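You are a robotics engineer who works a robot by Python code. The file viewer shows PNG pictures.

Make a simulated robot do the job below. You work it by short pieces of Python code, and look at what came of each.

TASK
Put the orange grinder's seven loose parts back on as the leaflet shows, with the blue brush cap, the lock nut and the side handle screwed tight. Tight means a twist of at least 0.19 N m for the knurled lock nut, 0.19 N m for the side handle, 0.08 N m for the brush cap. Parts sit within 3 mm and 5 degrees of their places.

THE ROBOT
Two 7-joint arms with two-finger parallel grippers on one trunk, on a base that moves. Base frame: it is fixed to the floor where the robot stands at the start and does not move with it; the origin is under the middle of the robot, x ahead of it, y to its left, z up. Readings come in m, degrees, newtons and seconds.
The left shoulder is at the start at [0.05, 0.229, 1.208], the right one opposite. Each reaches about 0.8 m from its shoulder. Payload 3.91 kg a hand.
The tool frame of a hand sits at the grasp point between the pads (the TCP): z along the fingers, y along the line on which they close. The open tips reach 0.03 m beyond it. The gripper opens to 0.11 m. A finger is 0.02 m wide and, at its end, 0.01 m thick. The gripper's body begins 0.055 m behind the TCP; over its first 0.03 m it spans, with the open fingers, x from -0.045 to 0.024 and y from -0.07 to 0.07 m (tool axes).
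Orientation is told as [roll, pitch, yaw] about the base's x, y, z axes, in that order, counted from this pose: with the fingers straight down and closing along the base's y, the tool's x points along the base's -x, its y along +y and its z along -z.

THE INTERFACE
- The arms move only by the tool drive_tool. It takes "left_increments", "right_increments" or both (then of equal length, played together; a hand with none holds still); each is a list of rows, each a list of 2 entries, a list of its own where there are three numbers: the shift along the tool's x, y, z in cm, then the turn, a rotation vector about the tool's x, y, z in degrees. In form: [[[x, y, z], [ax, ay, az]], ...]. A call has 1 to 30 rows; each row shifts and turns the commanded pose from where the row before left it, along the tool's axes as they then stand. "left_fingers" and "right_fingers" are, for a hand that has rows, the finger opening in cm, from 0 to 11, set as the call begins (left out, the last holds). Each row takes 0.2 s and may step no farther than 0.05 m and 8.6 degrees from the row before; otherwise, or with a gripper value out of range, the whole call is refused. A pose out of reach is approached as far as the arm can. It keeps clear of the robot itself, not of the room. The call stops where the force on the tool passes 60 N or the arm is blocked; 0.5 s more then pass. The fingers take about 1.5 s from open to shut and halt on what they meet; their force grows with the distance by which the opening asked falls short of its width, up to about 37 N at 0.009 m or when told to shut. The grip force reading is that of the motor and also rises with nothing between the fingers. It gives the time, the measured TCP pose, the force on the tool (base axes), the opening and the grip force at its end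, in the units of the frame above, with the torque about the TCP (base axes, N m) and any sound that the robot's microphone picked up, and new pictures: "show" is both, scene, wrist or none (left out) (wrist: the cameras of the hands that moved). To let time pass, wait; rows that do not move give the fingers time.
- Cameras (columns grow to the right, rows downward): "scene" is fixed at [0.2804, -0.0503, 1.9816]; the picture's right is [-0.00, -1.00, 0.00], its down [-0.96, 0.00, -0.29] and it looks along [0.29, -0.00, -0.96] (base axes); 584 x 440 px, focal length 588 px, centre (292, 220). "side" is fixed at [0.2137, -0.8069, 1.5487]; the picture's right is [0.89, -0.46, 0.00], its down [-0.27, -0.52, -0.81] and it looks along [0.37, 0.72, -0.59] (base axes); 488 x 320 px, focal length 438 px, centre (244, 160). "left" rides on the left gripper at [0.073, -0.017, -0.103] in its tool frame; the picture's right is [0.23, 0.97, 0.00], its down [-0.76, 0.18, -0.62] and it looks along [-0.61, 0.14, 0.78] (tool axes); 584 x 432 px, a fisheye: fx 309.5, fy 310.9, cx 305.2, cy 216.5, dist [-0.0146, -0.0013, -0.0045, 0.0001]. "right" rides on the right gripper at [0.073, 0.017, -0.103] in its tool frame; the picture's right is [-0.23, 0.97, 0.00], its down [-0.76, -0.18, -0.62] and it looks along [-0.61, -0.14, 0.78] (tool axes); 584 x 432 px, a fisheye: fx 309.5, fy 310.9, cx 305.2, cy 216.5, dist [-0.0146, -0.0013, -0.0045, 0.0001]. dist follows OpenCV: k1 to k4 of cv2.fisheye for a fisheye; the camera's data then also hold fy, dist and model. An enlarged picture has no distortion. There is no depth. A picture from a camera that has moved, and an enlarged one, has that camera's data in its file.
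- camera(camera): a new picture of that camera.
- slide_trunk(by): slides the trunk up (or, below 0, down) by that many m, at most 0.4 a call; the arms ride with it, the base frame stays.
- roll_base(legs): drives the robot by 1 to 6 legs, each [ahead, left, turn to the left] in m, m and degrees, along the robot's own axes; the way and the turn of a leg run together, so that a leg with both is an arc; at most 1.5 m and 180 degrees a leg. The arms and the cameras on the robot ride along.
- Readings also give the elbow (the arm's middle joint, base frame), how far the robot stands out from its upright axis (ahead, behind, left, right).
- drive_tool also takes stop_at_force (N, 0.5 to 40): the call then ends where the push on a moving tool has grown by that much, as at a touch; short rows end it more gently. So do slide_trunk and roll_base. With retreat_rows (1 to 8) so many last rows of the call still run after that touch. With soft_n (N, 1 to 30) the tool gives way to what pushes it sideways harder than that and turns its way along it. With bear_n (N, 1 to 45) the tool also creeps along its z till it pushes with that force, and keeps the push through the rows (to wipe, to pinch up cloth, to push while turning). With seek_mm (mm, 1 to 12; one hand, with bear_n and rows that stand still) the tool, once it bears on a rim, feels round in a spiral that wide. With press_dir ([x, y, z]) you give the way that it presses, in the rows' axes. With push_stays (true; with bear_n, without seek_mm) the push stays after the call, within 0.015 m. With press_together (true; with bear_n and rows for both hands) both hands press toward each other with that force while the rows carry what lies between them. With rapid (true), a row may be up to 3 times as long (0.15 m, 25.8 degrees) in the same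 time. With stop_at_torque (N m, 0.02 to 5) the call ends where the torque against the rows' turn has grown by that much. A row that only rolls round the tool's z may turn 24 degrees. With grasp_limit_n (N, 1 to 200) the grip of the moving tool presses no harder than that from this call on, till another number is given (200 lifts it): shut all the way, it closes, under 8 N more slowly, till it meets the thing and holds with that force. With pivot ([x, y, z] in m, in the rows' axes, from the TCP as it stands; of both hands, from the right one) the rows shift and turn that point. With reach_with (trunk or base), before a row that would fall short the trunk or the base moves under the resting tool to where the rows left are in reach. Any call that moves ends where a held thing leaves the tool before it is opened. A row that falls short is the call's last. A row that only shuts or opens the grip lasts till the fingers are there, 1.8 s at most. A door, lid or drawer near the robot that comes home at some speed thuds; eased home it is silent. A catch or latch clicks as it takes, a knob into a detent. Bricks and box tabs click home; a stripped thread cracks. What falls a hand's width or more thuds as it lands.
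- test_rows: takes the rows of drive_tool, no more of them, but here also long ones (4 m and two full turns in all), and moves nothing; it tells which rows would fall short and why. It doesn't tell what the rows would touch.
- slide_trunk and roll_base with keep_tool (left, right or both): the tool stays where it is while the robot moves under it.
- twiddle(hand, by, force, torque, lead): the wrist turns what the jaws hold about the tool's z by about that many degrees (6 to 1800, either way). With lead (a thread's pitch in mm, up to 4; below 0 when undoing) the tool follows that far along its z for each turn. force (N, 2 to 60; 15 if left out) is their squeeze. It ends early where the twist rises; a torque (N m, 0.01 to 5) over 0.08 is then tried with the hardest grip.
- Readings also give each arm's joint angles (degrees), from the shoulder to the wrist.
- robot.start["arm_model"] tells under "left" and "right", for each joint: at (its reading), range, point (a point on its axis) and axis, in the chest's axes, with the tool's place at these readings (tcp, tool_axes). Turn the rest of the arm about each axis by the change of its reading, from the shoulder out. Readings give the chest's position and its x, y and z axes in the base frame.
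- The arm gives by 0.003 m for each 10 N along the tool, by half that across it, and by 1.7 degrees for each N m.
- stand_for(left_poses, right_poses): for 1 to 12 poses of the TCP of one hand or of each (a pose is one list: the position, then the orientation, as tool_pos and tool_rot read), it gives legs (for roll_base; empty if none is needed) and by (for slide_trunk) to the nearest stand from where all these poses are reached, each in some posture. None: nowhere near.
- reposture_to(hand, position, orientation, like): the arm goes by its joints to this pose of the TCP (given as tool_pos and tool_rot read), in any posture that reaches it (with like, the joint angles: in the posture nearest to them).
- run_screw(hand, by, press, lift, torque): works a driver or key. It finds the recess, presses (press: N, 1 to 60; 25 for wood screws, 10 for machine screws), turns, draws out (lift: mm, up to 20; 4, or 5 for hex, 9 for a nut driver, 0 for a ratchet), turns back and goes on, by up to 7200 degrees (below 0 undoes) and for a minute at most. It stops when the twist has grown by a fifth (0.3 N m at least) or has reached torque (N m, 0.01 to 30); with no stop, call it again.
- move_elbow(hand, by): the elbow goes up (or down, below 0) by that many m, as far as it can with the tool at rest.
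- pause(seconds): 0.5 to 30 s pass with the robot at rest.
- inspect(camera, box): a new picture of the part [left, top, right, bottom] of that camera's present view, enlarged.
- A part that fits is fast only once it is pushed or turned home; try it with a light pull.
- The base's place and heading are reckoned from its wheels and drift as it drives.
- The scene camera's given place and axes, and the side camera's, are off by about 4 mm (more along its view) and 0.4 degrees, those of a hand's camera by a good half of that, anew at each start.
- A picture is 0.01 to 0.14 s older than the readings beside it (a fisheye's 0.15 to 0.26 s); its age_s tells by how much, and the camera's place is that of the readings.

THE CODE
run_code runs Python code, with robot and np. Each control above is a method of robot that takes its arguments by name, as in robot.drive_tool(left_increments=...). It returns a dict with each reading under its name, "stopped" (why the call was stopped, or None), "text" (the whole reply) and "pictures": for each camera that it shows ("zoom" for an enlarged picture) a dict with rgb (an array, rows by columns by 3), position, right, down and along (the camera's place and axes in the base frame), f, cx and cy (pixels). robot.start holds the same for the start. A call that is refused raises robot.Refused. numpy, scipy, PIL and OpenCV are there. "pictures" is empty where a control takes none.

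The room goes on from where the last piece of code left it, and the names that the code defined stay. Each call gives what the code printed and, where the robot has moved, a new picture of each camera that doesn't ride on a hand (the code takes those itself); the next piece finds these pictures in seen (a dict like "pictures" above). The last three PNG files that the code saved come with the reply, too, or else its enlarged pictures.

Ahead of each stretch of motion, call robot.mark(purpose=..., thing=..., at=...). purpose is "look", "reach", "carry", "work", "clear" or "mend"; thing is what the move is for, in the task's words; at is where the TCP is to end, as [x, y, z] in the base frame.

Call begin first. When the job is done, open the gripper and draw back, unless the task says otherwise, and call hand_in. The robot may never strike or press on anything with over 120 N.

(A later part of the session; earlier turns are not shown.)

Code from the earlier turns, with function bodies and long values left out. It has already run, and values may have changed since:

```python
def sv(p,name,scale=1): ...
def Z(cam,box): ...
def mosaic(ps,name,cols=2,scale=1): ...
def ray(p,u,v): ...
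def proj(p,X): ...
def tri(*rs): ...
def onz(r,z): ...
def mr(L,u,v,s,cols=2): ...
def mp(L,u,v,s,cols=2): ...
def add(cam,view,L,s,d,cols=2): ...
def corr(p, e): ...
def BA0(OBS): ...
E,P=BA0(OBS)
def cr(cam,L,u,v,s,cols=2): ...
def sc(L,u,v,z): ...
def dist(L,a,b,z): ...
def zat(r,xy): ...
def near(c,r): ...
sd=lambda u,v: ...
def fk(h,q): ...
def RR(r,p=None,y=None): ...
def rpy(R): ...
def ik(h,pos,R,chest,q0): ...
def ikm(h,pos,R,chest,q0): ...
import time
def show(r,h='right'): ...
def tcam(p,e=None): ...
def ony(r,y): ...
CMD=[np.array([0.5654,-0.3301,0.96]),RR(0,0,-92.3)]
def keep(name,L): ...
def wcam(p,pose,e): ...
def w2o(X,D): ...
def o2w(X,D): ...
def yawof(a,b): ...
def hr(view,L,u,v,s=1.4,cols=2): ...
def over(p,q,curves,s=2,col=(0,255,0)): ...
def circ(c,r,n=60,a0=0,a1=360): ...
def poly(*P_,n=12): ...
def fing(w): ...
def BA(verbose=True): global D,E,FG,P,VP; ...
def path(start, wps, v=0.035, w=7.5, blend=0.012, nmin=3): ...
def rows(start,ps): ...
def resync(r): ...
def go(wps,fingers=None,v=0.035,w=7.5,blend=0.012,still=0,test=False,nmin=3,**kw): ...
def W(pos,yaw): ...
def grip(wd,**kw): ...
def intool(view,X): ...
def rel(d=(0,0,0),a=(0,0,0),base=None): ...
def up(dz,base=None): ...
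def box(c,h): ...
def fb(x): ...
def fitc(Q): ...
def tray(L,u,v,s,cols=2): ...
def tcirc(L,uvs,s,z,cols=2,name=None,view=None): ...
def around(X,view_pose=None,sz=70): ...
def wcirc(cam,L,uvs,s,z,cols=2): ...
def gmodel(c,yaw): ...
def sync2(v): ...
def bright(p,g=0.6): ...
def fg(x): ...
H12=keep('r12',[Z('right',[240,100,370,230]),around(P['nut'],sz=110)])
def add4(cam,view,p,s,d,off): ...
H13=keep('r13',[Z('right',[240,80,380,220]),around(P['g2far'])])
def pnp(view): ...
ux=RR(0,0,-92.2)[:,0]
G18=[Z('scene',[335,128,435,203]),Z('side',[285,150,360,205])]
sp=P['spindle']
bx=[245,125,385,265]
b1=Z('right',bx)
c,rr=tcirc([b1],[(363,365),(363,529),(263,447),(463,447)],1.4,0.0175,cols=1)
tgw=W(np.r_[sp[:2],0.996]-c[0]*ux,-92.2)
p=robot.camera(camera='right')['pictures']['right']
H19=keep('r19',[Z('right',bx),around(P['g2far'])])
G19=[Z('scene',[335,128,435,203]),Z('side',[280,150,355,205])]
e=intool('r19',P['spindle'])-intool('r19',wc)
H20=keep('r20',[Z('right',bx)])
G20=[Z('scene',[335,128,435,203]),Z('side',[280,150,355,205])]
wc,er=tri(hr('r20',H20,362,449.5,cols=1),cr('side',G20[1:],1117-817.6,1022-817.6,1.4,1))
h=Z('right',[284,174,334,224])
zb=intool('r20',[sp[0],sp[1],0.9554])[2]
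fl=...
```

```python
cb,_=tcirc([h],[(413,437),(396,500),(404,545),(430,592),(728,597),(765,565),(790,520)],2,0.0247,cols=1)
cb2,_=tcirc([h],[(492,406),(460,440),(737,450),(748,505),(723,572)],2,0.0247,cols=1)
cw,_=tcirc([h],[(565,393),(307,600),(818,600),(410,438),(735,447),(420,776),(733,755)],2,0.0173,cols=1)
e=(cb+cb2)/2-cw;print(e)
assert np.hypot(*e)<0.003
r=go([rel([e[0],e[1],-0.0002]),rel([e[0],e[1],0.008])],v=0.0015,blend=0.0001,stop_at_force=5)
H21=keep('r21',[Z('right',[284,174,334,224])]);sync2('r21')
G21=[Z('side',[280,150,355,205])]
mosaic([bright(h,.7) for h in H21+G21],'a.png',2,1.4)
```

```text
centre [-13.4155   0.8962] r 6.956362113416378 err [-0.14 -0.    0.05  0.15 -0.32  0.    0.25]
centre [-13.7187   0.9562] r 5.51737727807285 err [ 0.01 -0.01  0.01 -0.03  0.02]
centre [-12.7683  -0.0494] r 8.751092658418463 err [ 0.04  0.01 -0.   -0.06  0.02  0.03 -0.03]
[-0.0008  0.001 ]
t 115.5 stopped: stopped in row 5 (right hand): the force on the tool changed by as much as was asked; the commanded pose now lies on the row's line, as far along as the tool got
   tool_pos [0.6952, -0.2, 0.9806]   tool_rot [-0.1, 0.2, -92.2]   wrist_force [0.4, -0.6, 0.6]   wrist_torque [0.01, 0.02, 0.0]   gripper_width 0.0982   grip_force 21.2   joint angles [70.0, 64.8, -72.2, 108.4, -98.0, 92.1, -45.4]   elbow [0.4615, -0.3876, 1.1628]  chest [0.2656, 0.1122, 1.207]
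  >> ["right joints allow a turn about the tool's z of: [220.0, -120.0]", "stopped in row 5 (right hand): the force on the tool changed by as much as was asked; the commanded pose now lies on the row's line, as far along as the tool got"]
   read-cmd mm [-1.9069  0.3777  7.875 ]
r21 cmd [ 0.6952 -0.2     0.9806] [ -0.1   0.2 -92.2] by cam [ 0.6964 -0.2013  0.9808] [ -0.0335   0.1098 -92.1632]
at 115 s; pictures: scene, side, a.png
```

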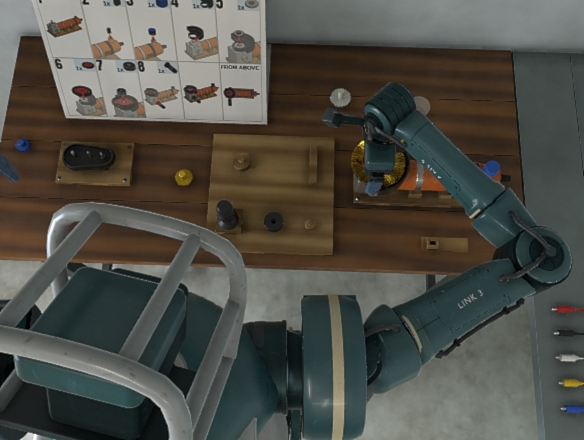

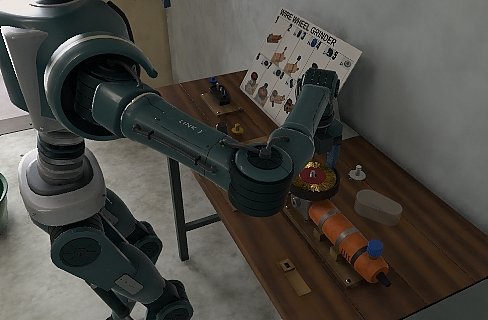

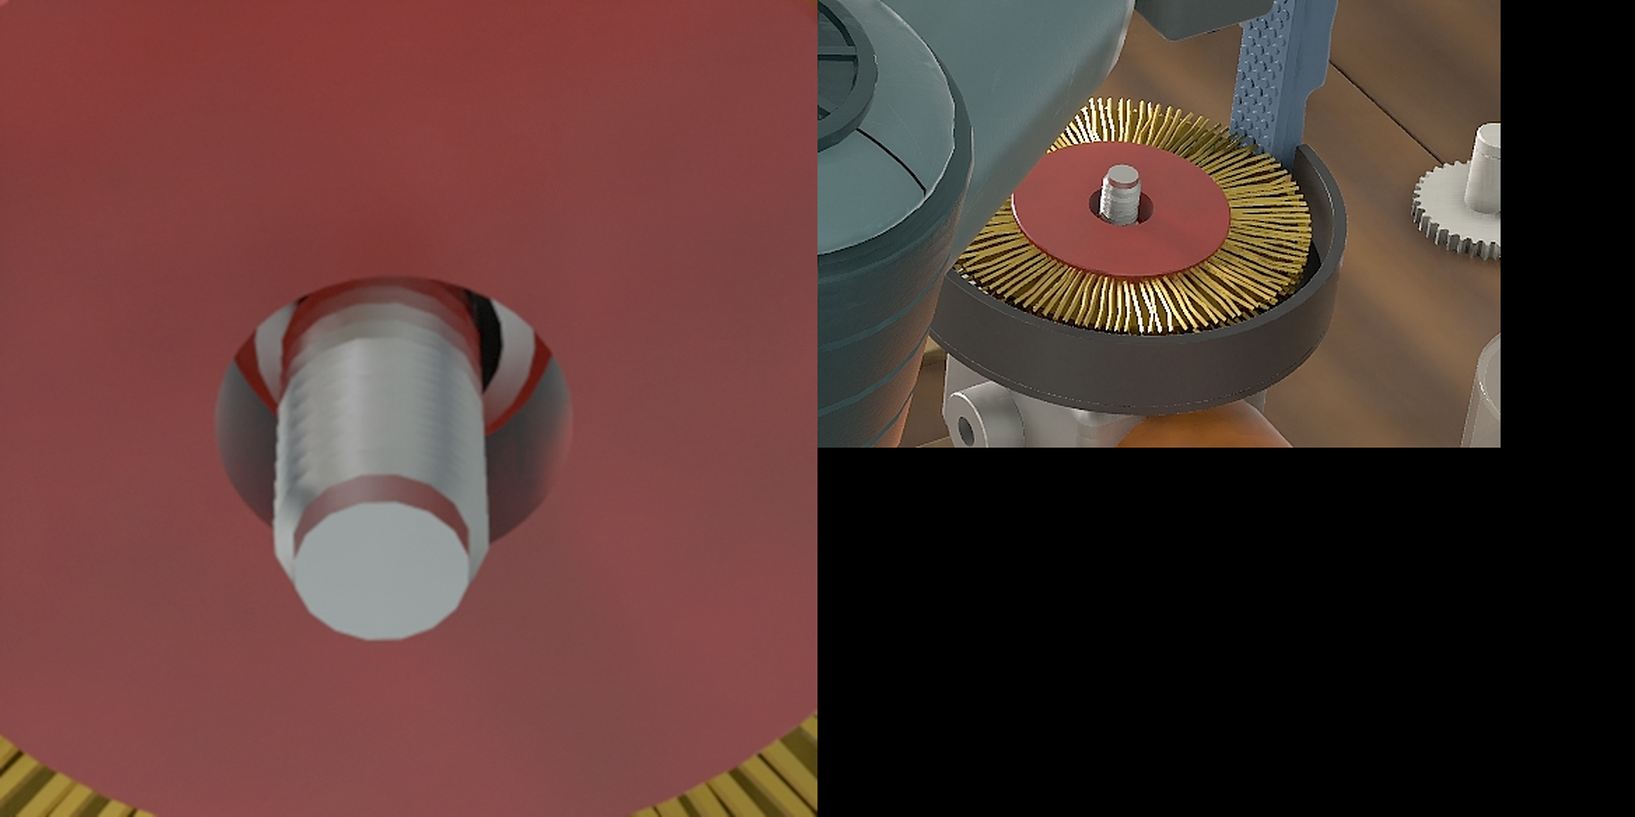

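```python
for z in (0.025,0.026,0.027,0.028,0.029):
    Q=[onz(tray([b1],u-817.6,v,1.4,1),z) for u,v in[(1180,463),(1091,410),(1268,411),(1125,448),(1238,447)]]
    print(z,[round(1000*np.linalg.norm(q[:2]-cw),2) for q in Q])
# flange: disc top and bottom below the boss top (tool frame of r13)
f13=intool('r13',P['fl13']);print(f13)
for z in (0.020,0.0205,0.021,0.0215):
    print(z,end=' ');tcirc(H13,[(362,379),(362,772),(134,575),(589,575),(200,438),(200,715),(525,712)],1.4,z)
for z in (0.024,0.025,0.026): print(z,np.linalg.norm(onz(tray(H13,362,350,1.4),z)[:2]-f13[:2]))
print('flange boss top z now',zat(cr('side',G18[1:],1078.5-817.6,1047-817.6,1.4,1),[0.6943,-0.2135]))
```

```text
0.025 [np.float64(7.07), np.float64(8.05), np.float64(8.21), np.float64(7.29), np.float64(7.6)]
0.026 [np.float64(7.8), np.float64(8.22), np.float64(8.41), np.float64(7.85), np.float64(8.14)]
0.027 [np.float64(8.53), np.float64(8.44), np.float64(8.66), np.float64(8.43), np.float64(8.72)]
0.028 [np.float64(9.26), np.float64(8.72), np.float64(8.96), np.float64(9.03), np.float64(9.31)]
0.029 [np.float64(10.0), np.float64(9.03), np.float64(9.3), np.float64(9.65), np.float64(9.92)]
[-0.0013  0.      0.0173]
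0.02 centre [-1.471  -0.1789] r 19.871401103208814 err [ 0.08 -0.01 -0.04  0.03 -0.08  0.1  -0.07]
0.0205 centre [-1.7689 -0.2541] r 19.95142475221321 err [ 0.08 -0.01 -0.04  0.03 -0.08  0.1  -0.07]
0.021 centre [-2.0667 -0.3294] r 20.031448401217613 err [ 0.08 -0.01 -0.04  0.03 -0.08  0.1  -0.07]
0.0215 centre [-2.3646 -0.4046] r 20.11147205022203 err [ 0.08 -0.01 -0.04  0.03 -0.08  0.1  -0.07]
0.024 0.020437327573551194
0.025 0.020003267995372873
0.026 0.019569212490977723
flange boss top z now 0.9547062690298233
at 115 s; pictures: none, as the robot has not moved
```

```python
robot.mark(purpose='clear',thing='wire wheel',at=list(up(0.04)[0]))
r=grip(10.9)
r=go([(CMD[0]+[0,0.004,0.028],CMD[1])],v=0.02,nmin=2)
tg=W([P['nut'][0],P['nut'][1],0.8885],-35)
robot.mark(purpose='reach',thing='lock nut',at=list(tg[0]))
r=go([(CMD[0]+[-0.02,0.04,0.02],RR(0,0,-82)),(np.r_[tg[0][:2],0.99],tg[1]),up(0.035,tg),tg],fingers=5.4,v=0.03)
H22=keep('r22',[Z('right',[240,100,370,230])]);sync2('r22')
p=robot.camera(camera='right')['pictures']['right']
G22=[Z('scene',[335,128,435,203]),Z('side',[280,150,355,205])]
mosaic([bright(h,.7) for h in H22+[p]+G22],'a.png',2,1.4)
```

```text
t 116.1 stopped: None
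   tool_pos [0.697, -0.2002, 0.9814]   tool_rot [-0.1, 0.2, -92.2]   wrist_force [0.4, -0.4, 0.0]   wrist_torque [-0.01, 0.01, 0.02]   gripper_width 0.1091   grip_force 0.1   joint angles [70.0, 64.8, -72.2, 108.2, -98.0, 92.1, -45.5]   elbow [0.4641, -0.3879, 1.1614]  chest [0.2657, 0.1122, 1.207]
  >> ["right joints allow a turn about the tool's z of: [220.0, -120.0]"]
t 117.1 stopped: None
   tool_pos [0.6967, -0.1968, 1.0078]   tool_rot [0.0, 0.2, -92.2]   wrist_force [0.2, 0.5, -0.4]   wrist_torque [0.0, -0.02, -0.02]   gripper_width 0.1091   grip_force 0.1   joint angles [72.7, 64.3, -70.4, 109.1, -95.7, 96.0, -44.3]   elbow [0.4661, -0.3865, 1.1711]  chest [0.2657, 0.1122, 1.207]
  >> ["right joints allow a turn about the tool's z of: [210.0, -120.0]"]
   read-cmd mm [ 0.8978 -0.1467 -0.8816]
t 120.3 stopped: None
   tool_pos [0.6085, -0.0172, 0.8889]   tool_rot [-0.2, 0.0, -34.9]   wrist_force [-1.5, 0.5, -0.7]   wrist_torque [-0.03, -0.01, 0.05]   gripper_width 0.0531   grip_force 0.1   joint angles [62.6, 41.9, -85.9, 121.5, -114.8, 88.6, -65.5]   elbow [0.5357, -0.3096, 1.0948]  chest [0.2657, 0.1122, 1.2065]
  >> ["right joints allow a turn about the tool's z of: [250.0, -110.0]"]
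   read-cmd mm [ 0.4795 -0.5666  0.4   ]
r22 cmd [ 0.608  -0.0166  0.8885] [  0.       0.     -34.9509] by cam [ 0.6083 -0.0179  0.8892] [ -0.1598  -0.1335 -34.988 ]
at 120 s; pictures: scene, side, a.png
```

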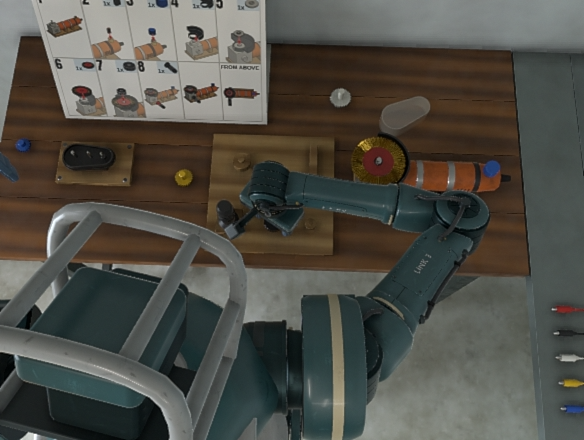

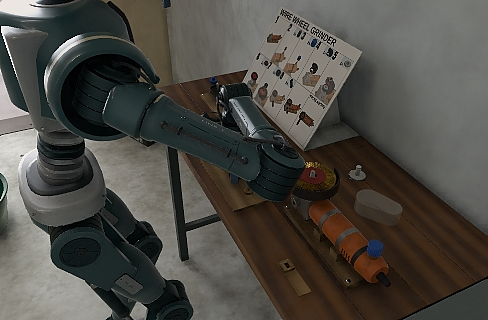

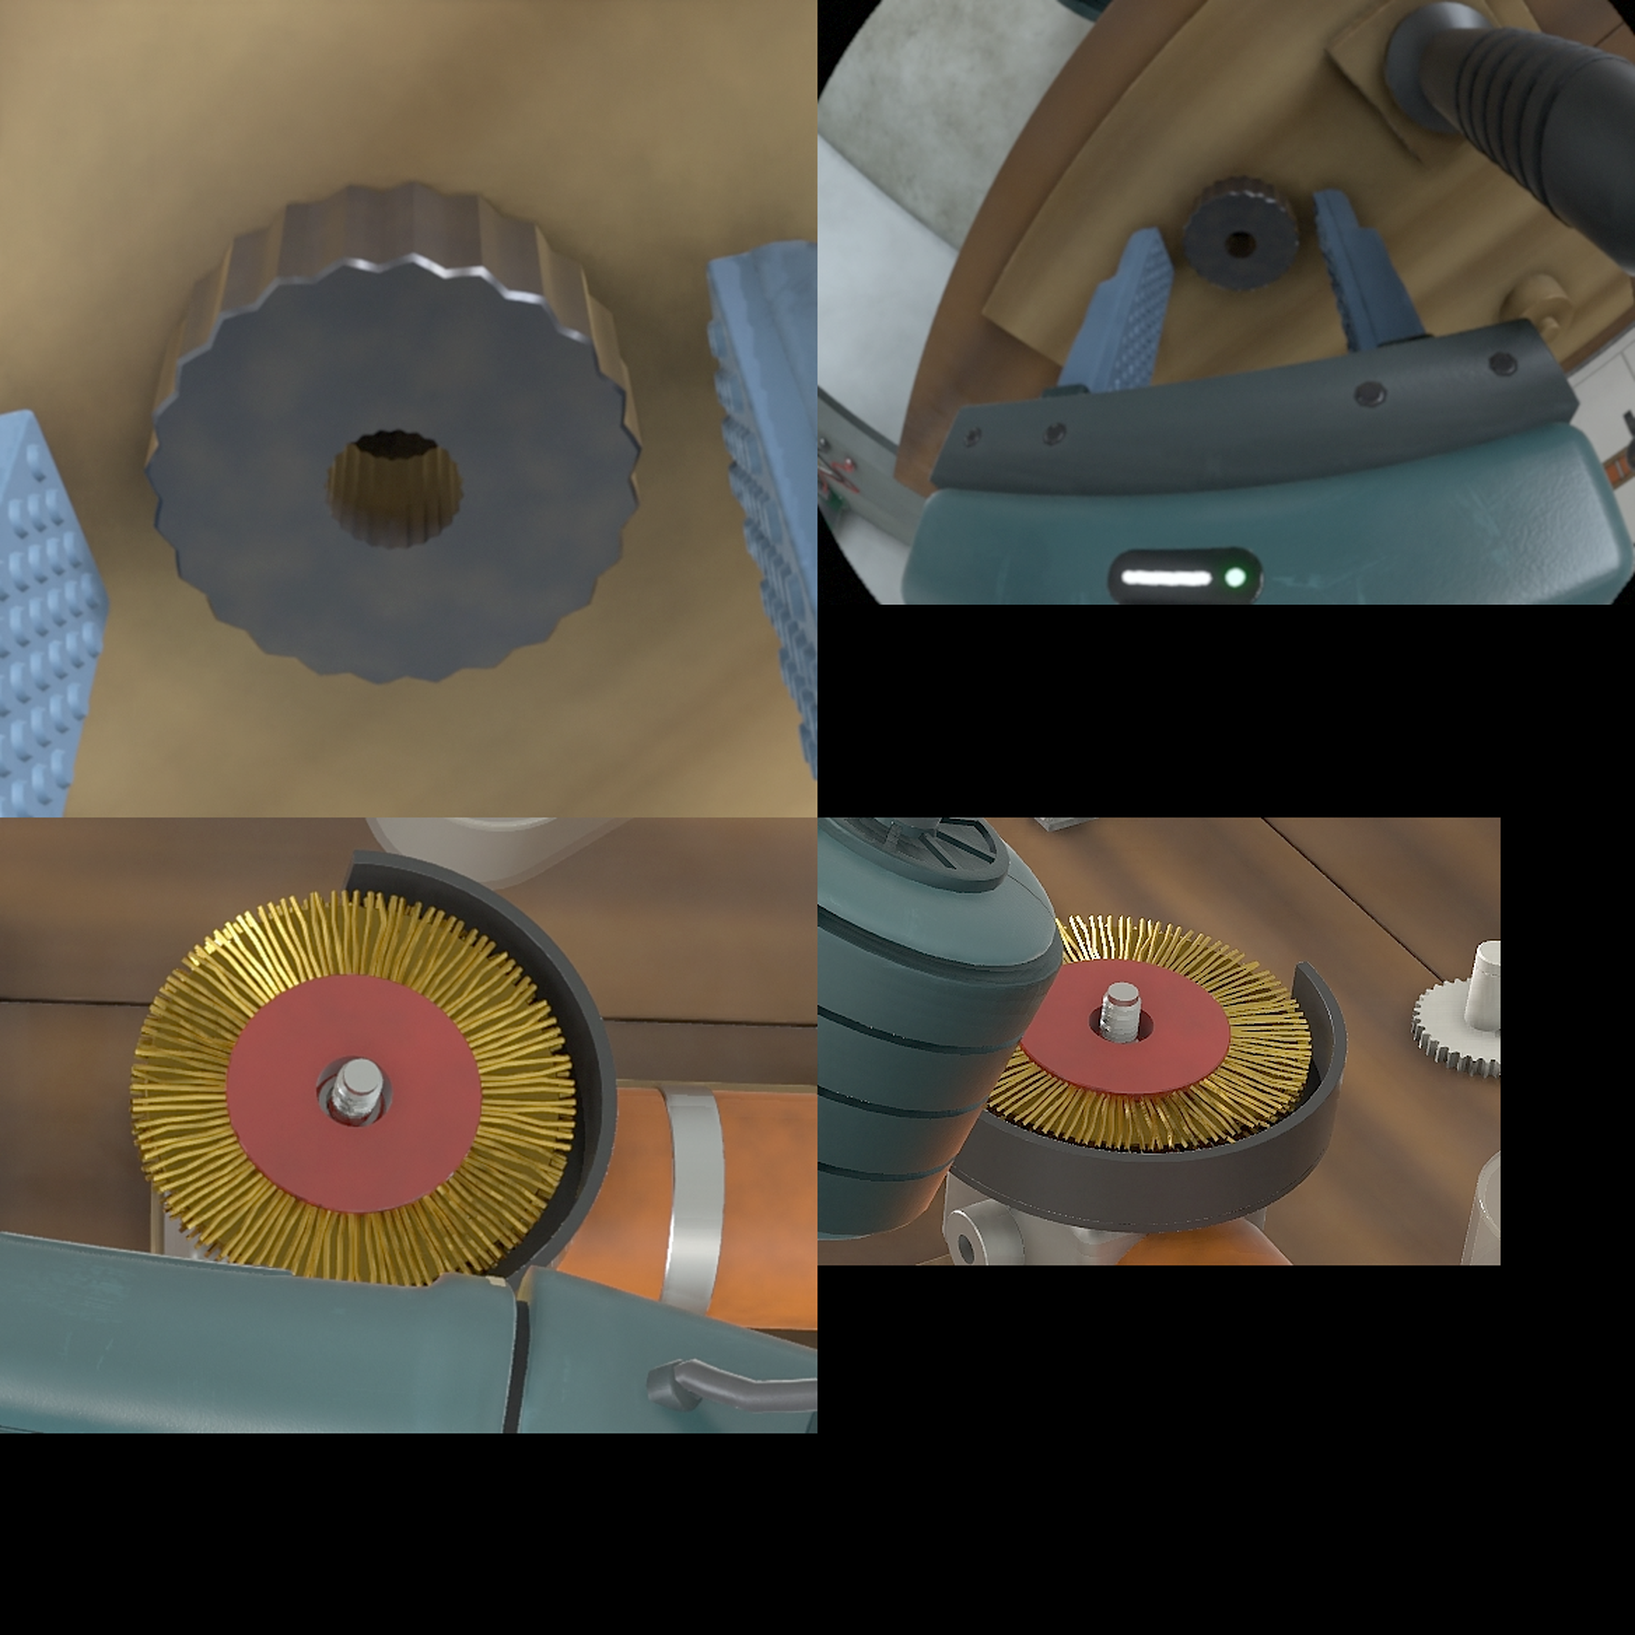

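```python
print('wheel',tri(cr('scene',G22[:1],355,1091-817.6,1.4,1),cr('side',G22[1:],1121.5-817.6,1022.5-817.6,1.4,1)))
_,rn=tcirc(H12,[(942,78),(940,176),(959,272),(1047,436),(1175,531),(1312,552),(1438,490),(1521,355),(1539,268),(1540,172),(1519,73)],1.4,intool('r12',P['nut'])[2])
for z in (0.018,0.019):
    tcirc(H22,[(146,470),(156,527),(215,619),(322,676),(382,684),(442,681),(546,641),(622,558),(639,505),(638,447),(619,391),(590,340),(484,273),(413,259),(346,263),(280,284),(222,320),(180,363),(154,417)],1.4,z)
    print(onz(tray(H22,395,490,1.4),z))
H22b=[around(P['hblockNR'])];mosaic([bright(h,.7) for h in H22b],'a.png',1,1.4)
```

```text
wheel (array([ 0.694 , -0.2142,  0.9635]), [np.float64(0.11), np.float64(0.11)])
centre [72.5948  0.0789] r 19.268612811463882 err [ 0.01  0.04  0.01 -0.02 -0.12  0.08  0.08 -0.01 -0.06  0.01 -0.01]
centre [1.2267 0.8328] r 19.049567393653142 err [ 0.12  0.01  0.05 -0.02 -0.16 -0.09  0.02  0.15  0.11 -0.04 -0.18  0.15  0.02 -0.01 -0.07 -0.14 -0.1   0.08  0.11]
[0.0012 0.0009 0.018 ]
centre [0.6433 0.6881] r 19.20550744750424 err [ 0.12  0.01  0.05 -0.02 -0.16 -0.09  0.02  0.15  0.11 -0.04 -0.18  0.15  0.02 -0.01 -0.07 -0.14 -0.11  0.08  0.11]
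[0.0006 0.0008 0.019 ]
at 120 s; pictures: a.png
```

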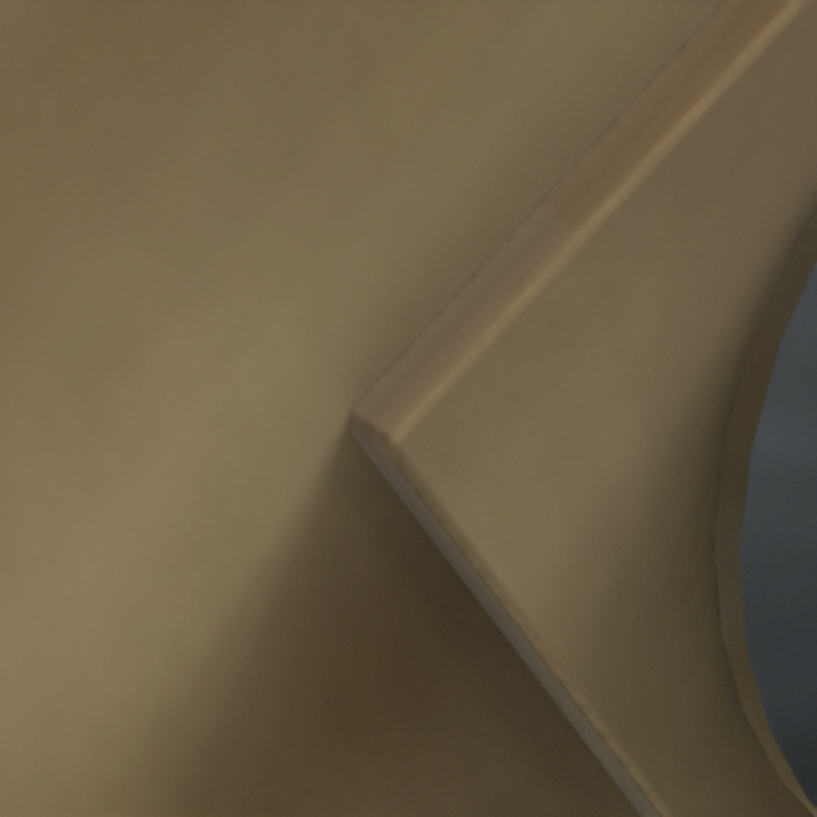

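```python
r=go([rel([0.0006,0.0007,0.0008])],fingers=0,grasp_limit_n=20,nmin=1,still=4)
assert 0.032<r['right_gripper_width']<0.042
tg=W([sp[0],sp[1],1.011],3)
robot.mark(purpose='carry',thing='lock nut',at=list(up(-0.01,tg)[0]))
r=go([up(0.06),(np.r_[CMD[0][:2]+[0.015,-0.035],1.03],RR(0,0,-25)),up(0.018,tg),tg],v=0.03)
p=robot.camera(camera='right')['pictures']['right']
H23=keep('r23',[Z('right',[240,90,380,230]),around(P['g2near'])])
G23=[Z('scene',[335,128,435,203]),Z('side',[280,150,355,205])]
mosaic([bright(h,.7) for h in H23+G23],'a.png',2,1.4);sv(bright(p,.7),'b.png',1.5)
```

```text
t 122.7 stopped: None
   tool_pos [0.6089, -0.017, 0.8896]   tool_rot [-0.2, -0.1, -34.9]   wrist_force [-0.6, -3.1, 5.3]   wrist_torque [-0.01, 0.03, 0.02]   gripper_width 0.0373   grip_force 17.5   joint angles [62.7, 41.8, -85.8, 121.5, -114.7, 88.8, -65.4]   elbow [0.5372, -0.3088, 1.0966]  chest [0.2653, 0.112, 1.2065]
  >> ["right joints allow a turn about the tool's z of: [250.0, -110.0]"]
   read-cmd mm [ 0.5936 -0.3873  1.3402]
t 125.9 stopped: None
   tool_pos [0.6954, -0.2136, 1.0102]   tool_rot [-0.1, 0.1, 3.0]   wrist_force [0.6, 0.2, -0.2]   wrist_torque [-0.01, 0.0, -0.01]   gripper_width 0.0373   grip_force 17.8   joint angles [73.3, 66.4, -70.8, 108.1, -95.0, 95.8, -142.3]   elbow [0.4568, -0.3888, 1.1723]  chest [0.2657, 0.1121, 1.2065]
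  >> ["right joints allow a turn about the tool's z of: [310.0, -30.0]"]
   read-cmd mm [ 0.2374 -0.9924 -0.8   ]
Traceback (most recent call last):
  File "code59", line 8, in <module>
    H23=keep('r23',[Z('right',[240,90,380,230]),around(P['g2near'])])
                                                       ~^^^^^^^^^^
KeyError: 'g2near'
at 126 s; pictures: scene, side, 243_zoom.png
```

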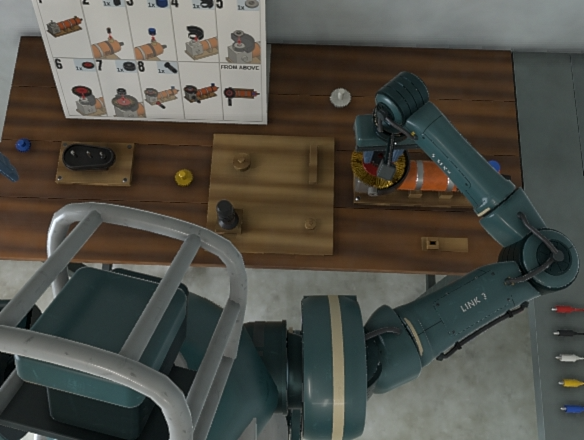

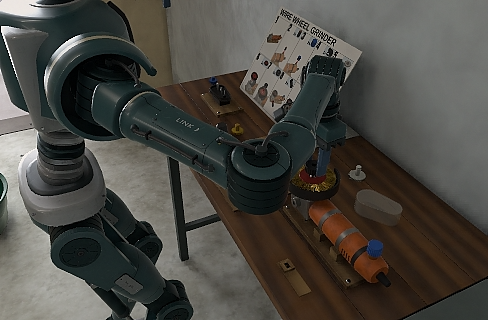

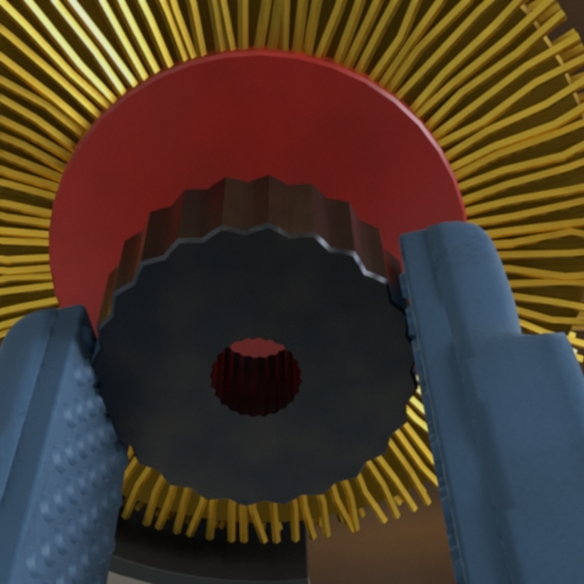

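```python
H23=keep('r23',[Z('right',[240,90,380,230]),around([0.635,-0.2116,0.9645])])
G23=[Z('scene',[335,128,435,203]),Z('side',[290,150,350,195])]
mosaic([bright(h,.7) for h in H23+G23],'a.png',2,1.4);sv(bright(p,.7),'b.png',1.5)
```

```text
r23 cmd [ 0.6952 -0.2126  1.011 ] [0.     0.     3.0491] by cam [ 0.6944 -0.2135  1.0104] [0.1248 0.1421 2.9866]
at 126 s; pictures: a.png, b.png
```

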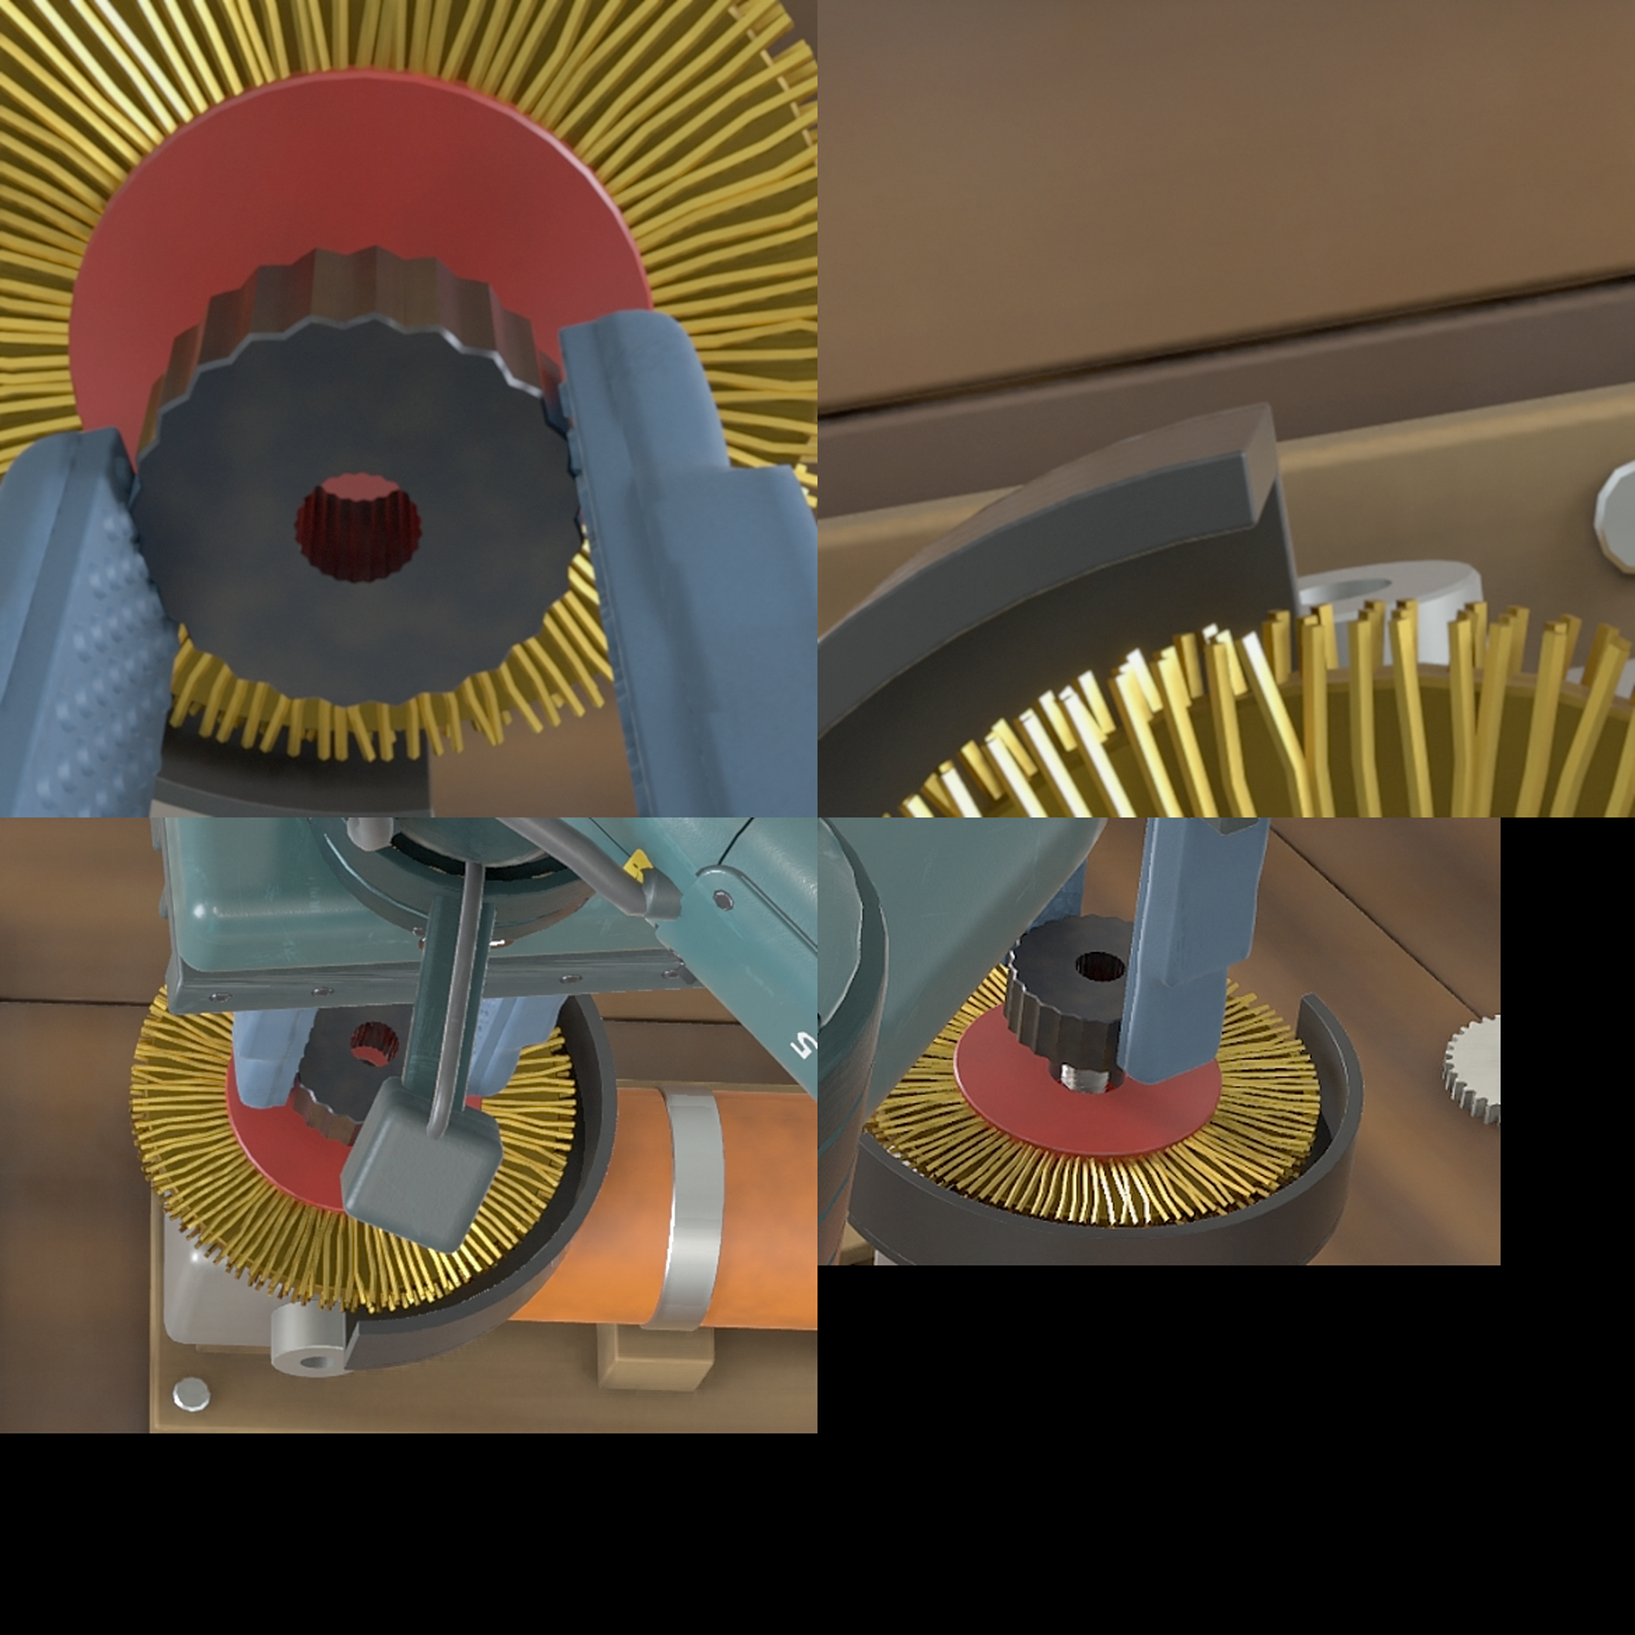

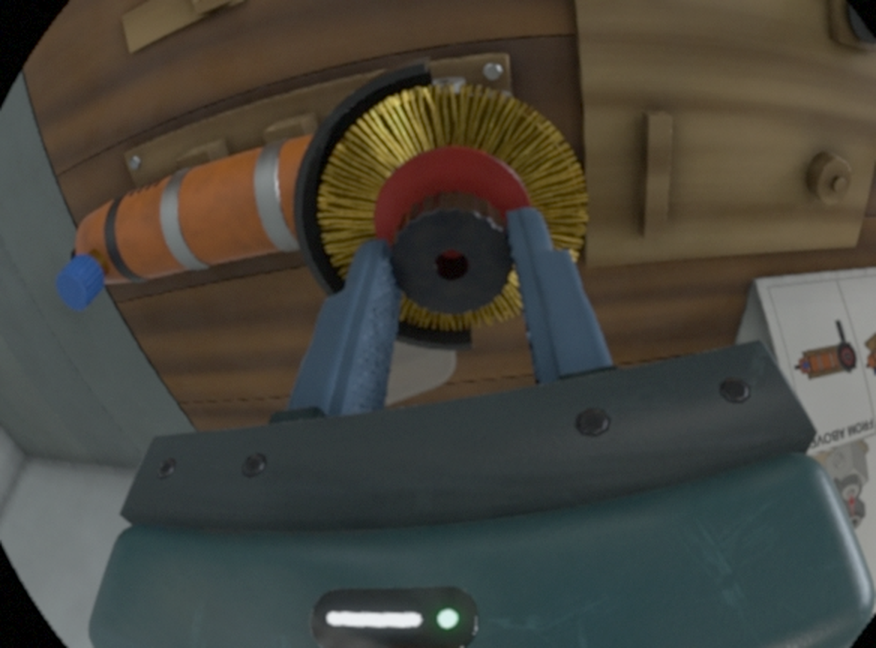

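```python
add('right','r23',H23,1.4,{'nut23':(359,527.5),'g2near':(1244,451),'g2farIn':(433,810)})
add4('scene','s',G23[0],1.4,{'nut23':(375,1044)},(0,1));add4('side','d',G23[1],1.4,{'nut23':(1100,967)},(1,1))
t=time.time();BA();print(time.time()-t)
sp=P['spindle'];print(P['nut23'],sp,intool('r23',P['nut23']),intool('r23',sp),P['handle_top'],P['sidehole'])
```

```text
res ['g2gapFo', 'scene', 's'] [ 2.5415 -2.1659]
res ['bolt2', 'right', 'r1'] [ 3.1092 -0.9418]
res ['side', 'r1'] [ 1.165  -2.3945]
rms 0.7450004764997253 nfev 5 D [1.5459 1.1037 0.0364] FG [0.0098 0.0276 0.0009]
right cam [ 1.5969  0.8728 -0.8051] [-0.055   0.064   0.1179]
r16 [0.7328 0.0584 0.9297] [  0.0385  -0.0674 -92.2237] minus cmd [-2.6807 -1.9171 -0.292 ]
r19 [ 0.6936 -0.2015  0.9958] [ -0.0959   0.2335 -92.2312] minus cmd [-2.0818 -1.913  -0.1668]
r20 [ 0.6941 -0.2     0.9803] [ -0.0093   0.1893 -92.1785] minus cmd [-2.2426 -0.8488 -0.9638]
r23 [ 0.6939 -0.2144  1.0103] [0.0298 0.0926 2.9502] minus cmd [-1.2879 -1.7582 -0.7439]
8.698813438415527
[ 0.6939 -0.2144  0.9914] [ 0.6937 -0.2139  0.9736] [-0.     -0.0001  0.0188] [0.0001 0.0004 0.0366] [0.6097 0.07   0.9603] [ 0.6518 -0.2123  0.8988]
at 126 s; pictures: none, as the robot has not moved
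```

```python
r=go([rel([0.0001,0.0004,0.002]),rel([0.0001,0.0004,0.016])],v=0.002,blend=0.0003,stop_at_force=4)
H24=keep('r24',[Z('right',[240,90,380,230])]);sync2('r24')
G24=[Z('scene',[345,135,415,188]),Z('side',[290,150,350,195])]
mosaic([bright(h,.7) for h in G24],'a.png',2,1.4);sv(bright(H24[0],.7),'b.png',1.4)
```

```text
t 127.5 stopped: stopped in row 6 (right hand): the force on the tool changed by as much as was asked; the commanded pose now lies on the row's line, as far along as the tool got
   tool_pos [0.6959, -0.2111, 1.0066]   tool_rot [-0.1, 0.1, 3.0]   wrist_force [0.4, -0.1, 0.0]   wrist_torque [-0.03, 0.01, -0.03]   gripper_width 0.0373   grip_force 17.6   joint angles [72.9, 66.2, -70.9, 108.2, -95.4, 95.4, -142.0]   elbow [0.4591, -0.3923, 1.1692]  chest [0.2656, 0.1121, 1.2064]
  >> ["right joints allow a turn about the tool's z of: [310.0, -30.0]", "stopped in row 6 (right hand): the force on the tool changed by as much as was asked; the commanded pose now lies on the row's line, as far along as the tool got"]
   read-cmd mm [ 0.8585  1.1135 11.6   ]
r24 cmd [ 0.6959 -0.2111  1.0066] [-0.1  0.1  3. ] by cam [ 0.6964 -0.2111  1.006 ] [-0.0211  0.0921  3.0013]
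at 128 s; pictures: scene, side, a.png, b.png
```

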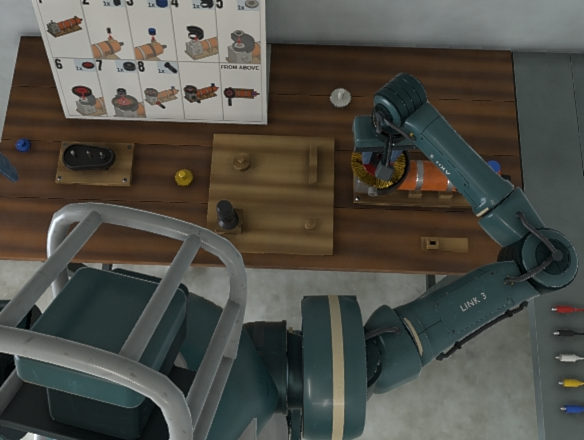

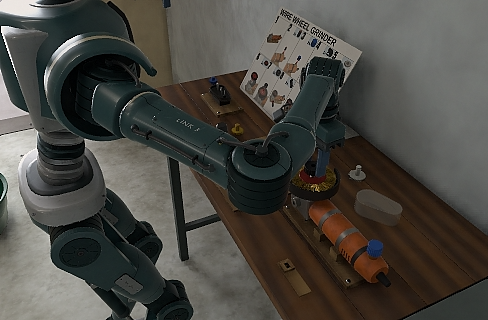

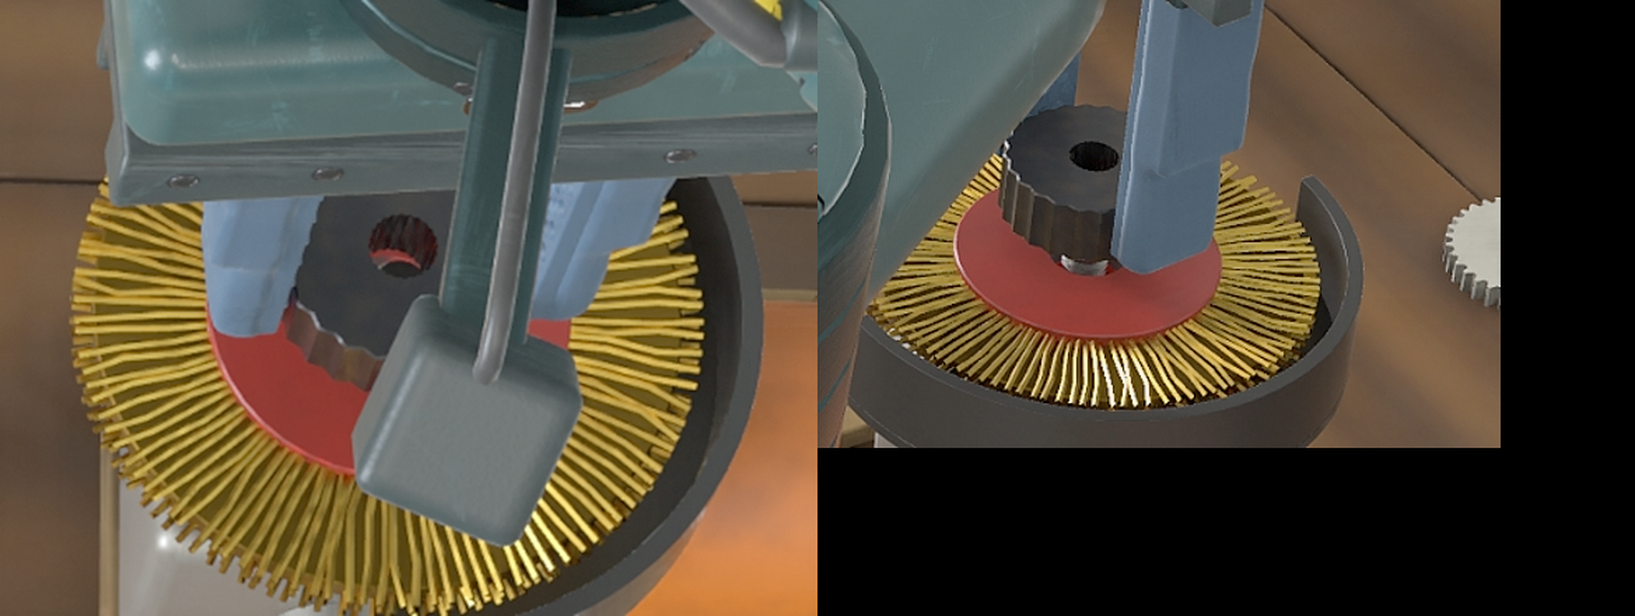

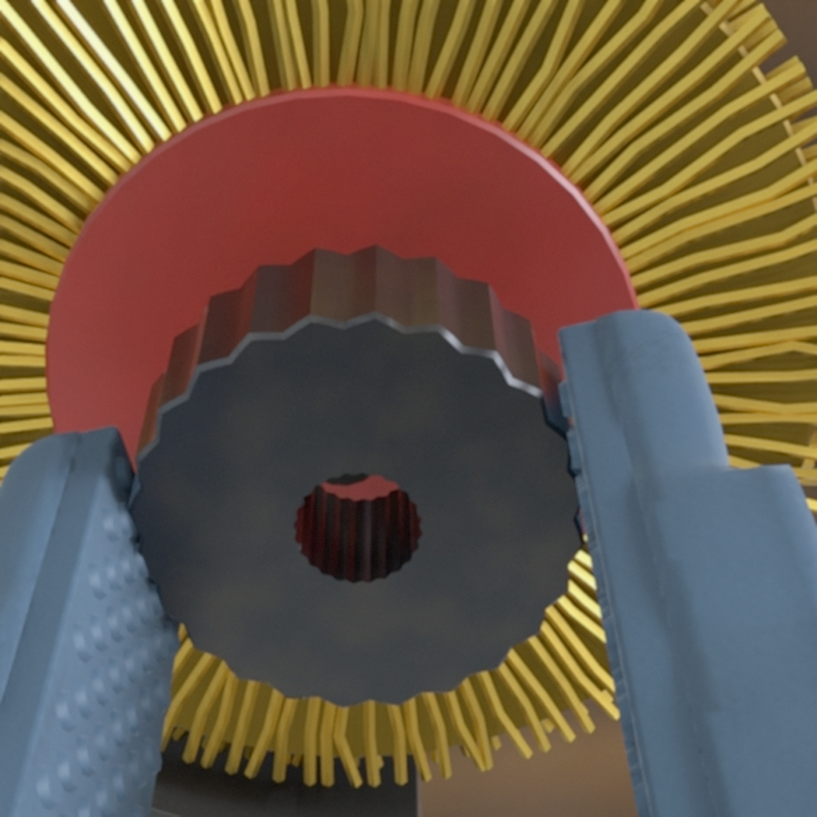

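```python
def nutpos(G,a,b):
    X,er=tri(cr('scene',G[:1],*a,1.4,1),cr('side',G[1:],b[0]-817.6,b[1],1.4,1));print('nut',X,er,'spindle-nut mm',(sp-X)*1000);return X
X=nutpos(G24,(403,245),(1094,156))
Rw=RR(0,0,2.95);e=Rw.T@(sp-X);print(e)
assert np.hypot(*e[:2])<0.003
r=go([rel([e[0],e[1],-0.0003]),rel([e[0],e[1],0.012])],v=0.0015,blend=0.0001,stop_at_force=4)
H25=keep('r25',[Z('right',[240,90,380,230])]);sync2('r25')
G25=[Z('scene',[345,135,415,188]),Z('side',[290,150,350,195])]
mosaic([bright(h,.7) for h in G25],'a.png',2,1.4);sv(bright(H25[0],.7),'b.png',1.4)
```

```text
nut [ 0.6939 -0.2127  0.9884] [np.float64(0.04), np.float64(0.04)] spindle-nut mm [ -0.2065  -1.2486 -14.8303]
[ 0.0003 -0.0012  0.0148]
t 129.7 stopped: stopped in row 8 (right hand): the force on the tool changed by as much as was asked; the commanded pose now lies on the row's line, as far along as the tool got
   tool_pos [0.695, -0.2119, 1.0028]   tool_rot [-0.1, 0.1, 3.0]   wrist_force [-0.2, 0.6, 0.4]   wrist_torque [-0.04, -0.04, -0.03]   gripper_width 0.0373   grip_force 18.3   joint angles [72.3, 66.5, -71.0, 108.2, -95.7, 94.7, -142.3]   elbow [0.4536, -0.3927, 1.1699]  chest [0.2657, 0.1122, 1.2064]
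  >> ["right joints allow a turn about the tool's z of: [310.0, -30.0]", "stopped in row 8 (right hand): the force on the tool changed by as much as was asked; the commanded pose now lies on the row's line, as far along as the tool got"]
   read-cmd mm [-0.9362  0.4643  8.5045]
r25 cmd [ 0.695  -0.2119  1.0028] [-0.1  0.1  3. ] by cam [ 0.6946 -0.2139  1.0018] [-0.0126  0.0399  2.9733]
at 130 s; pictures: scene, side, a.png, b.png
```

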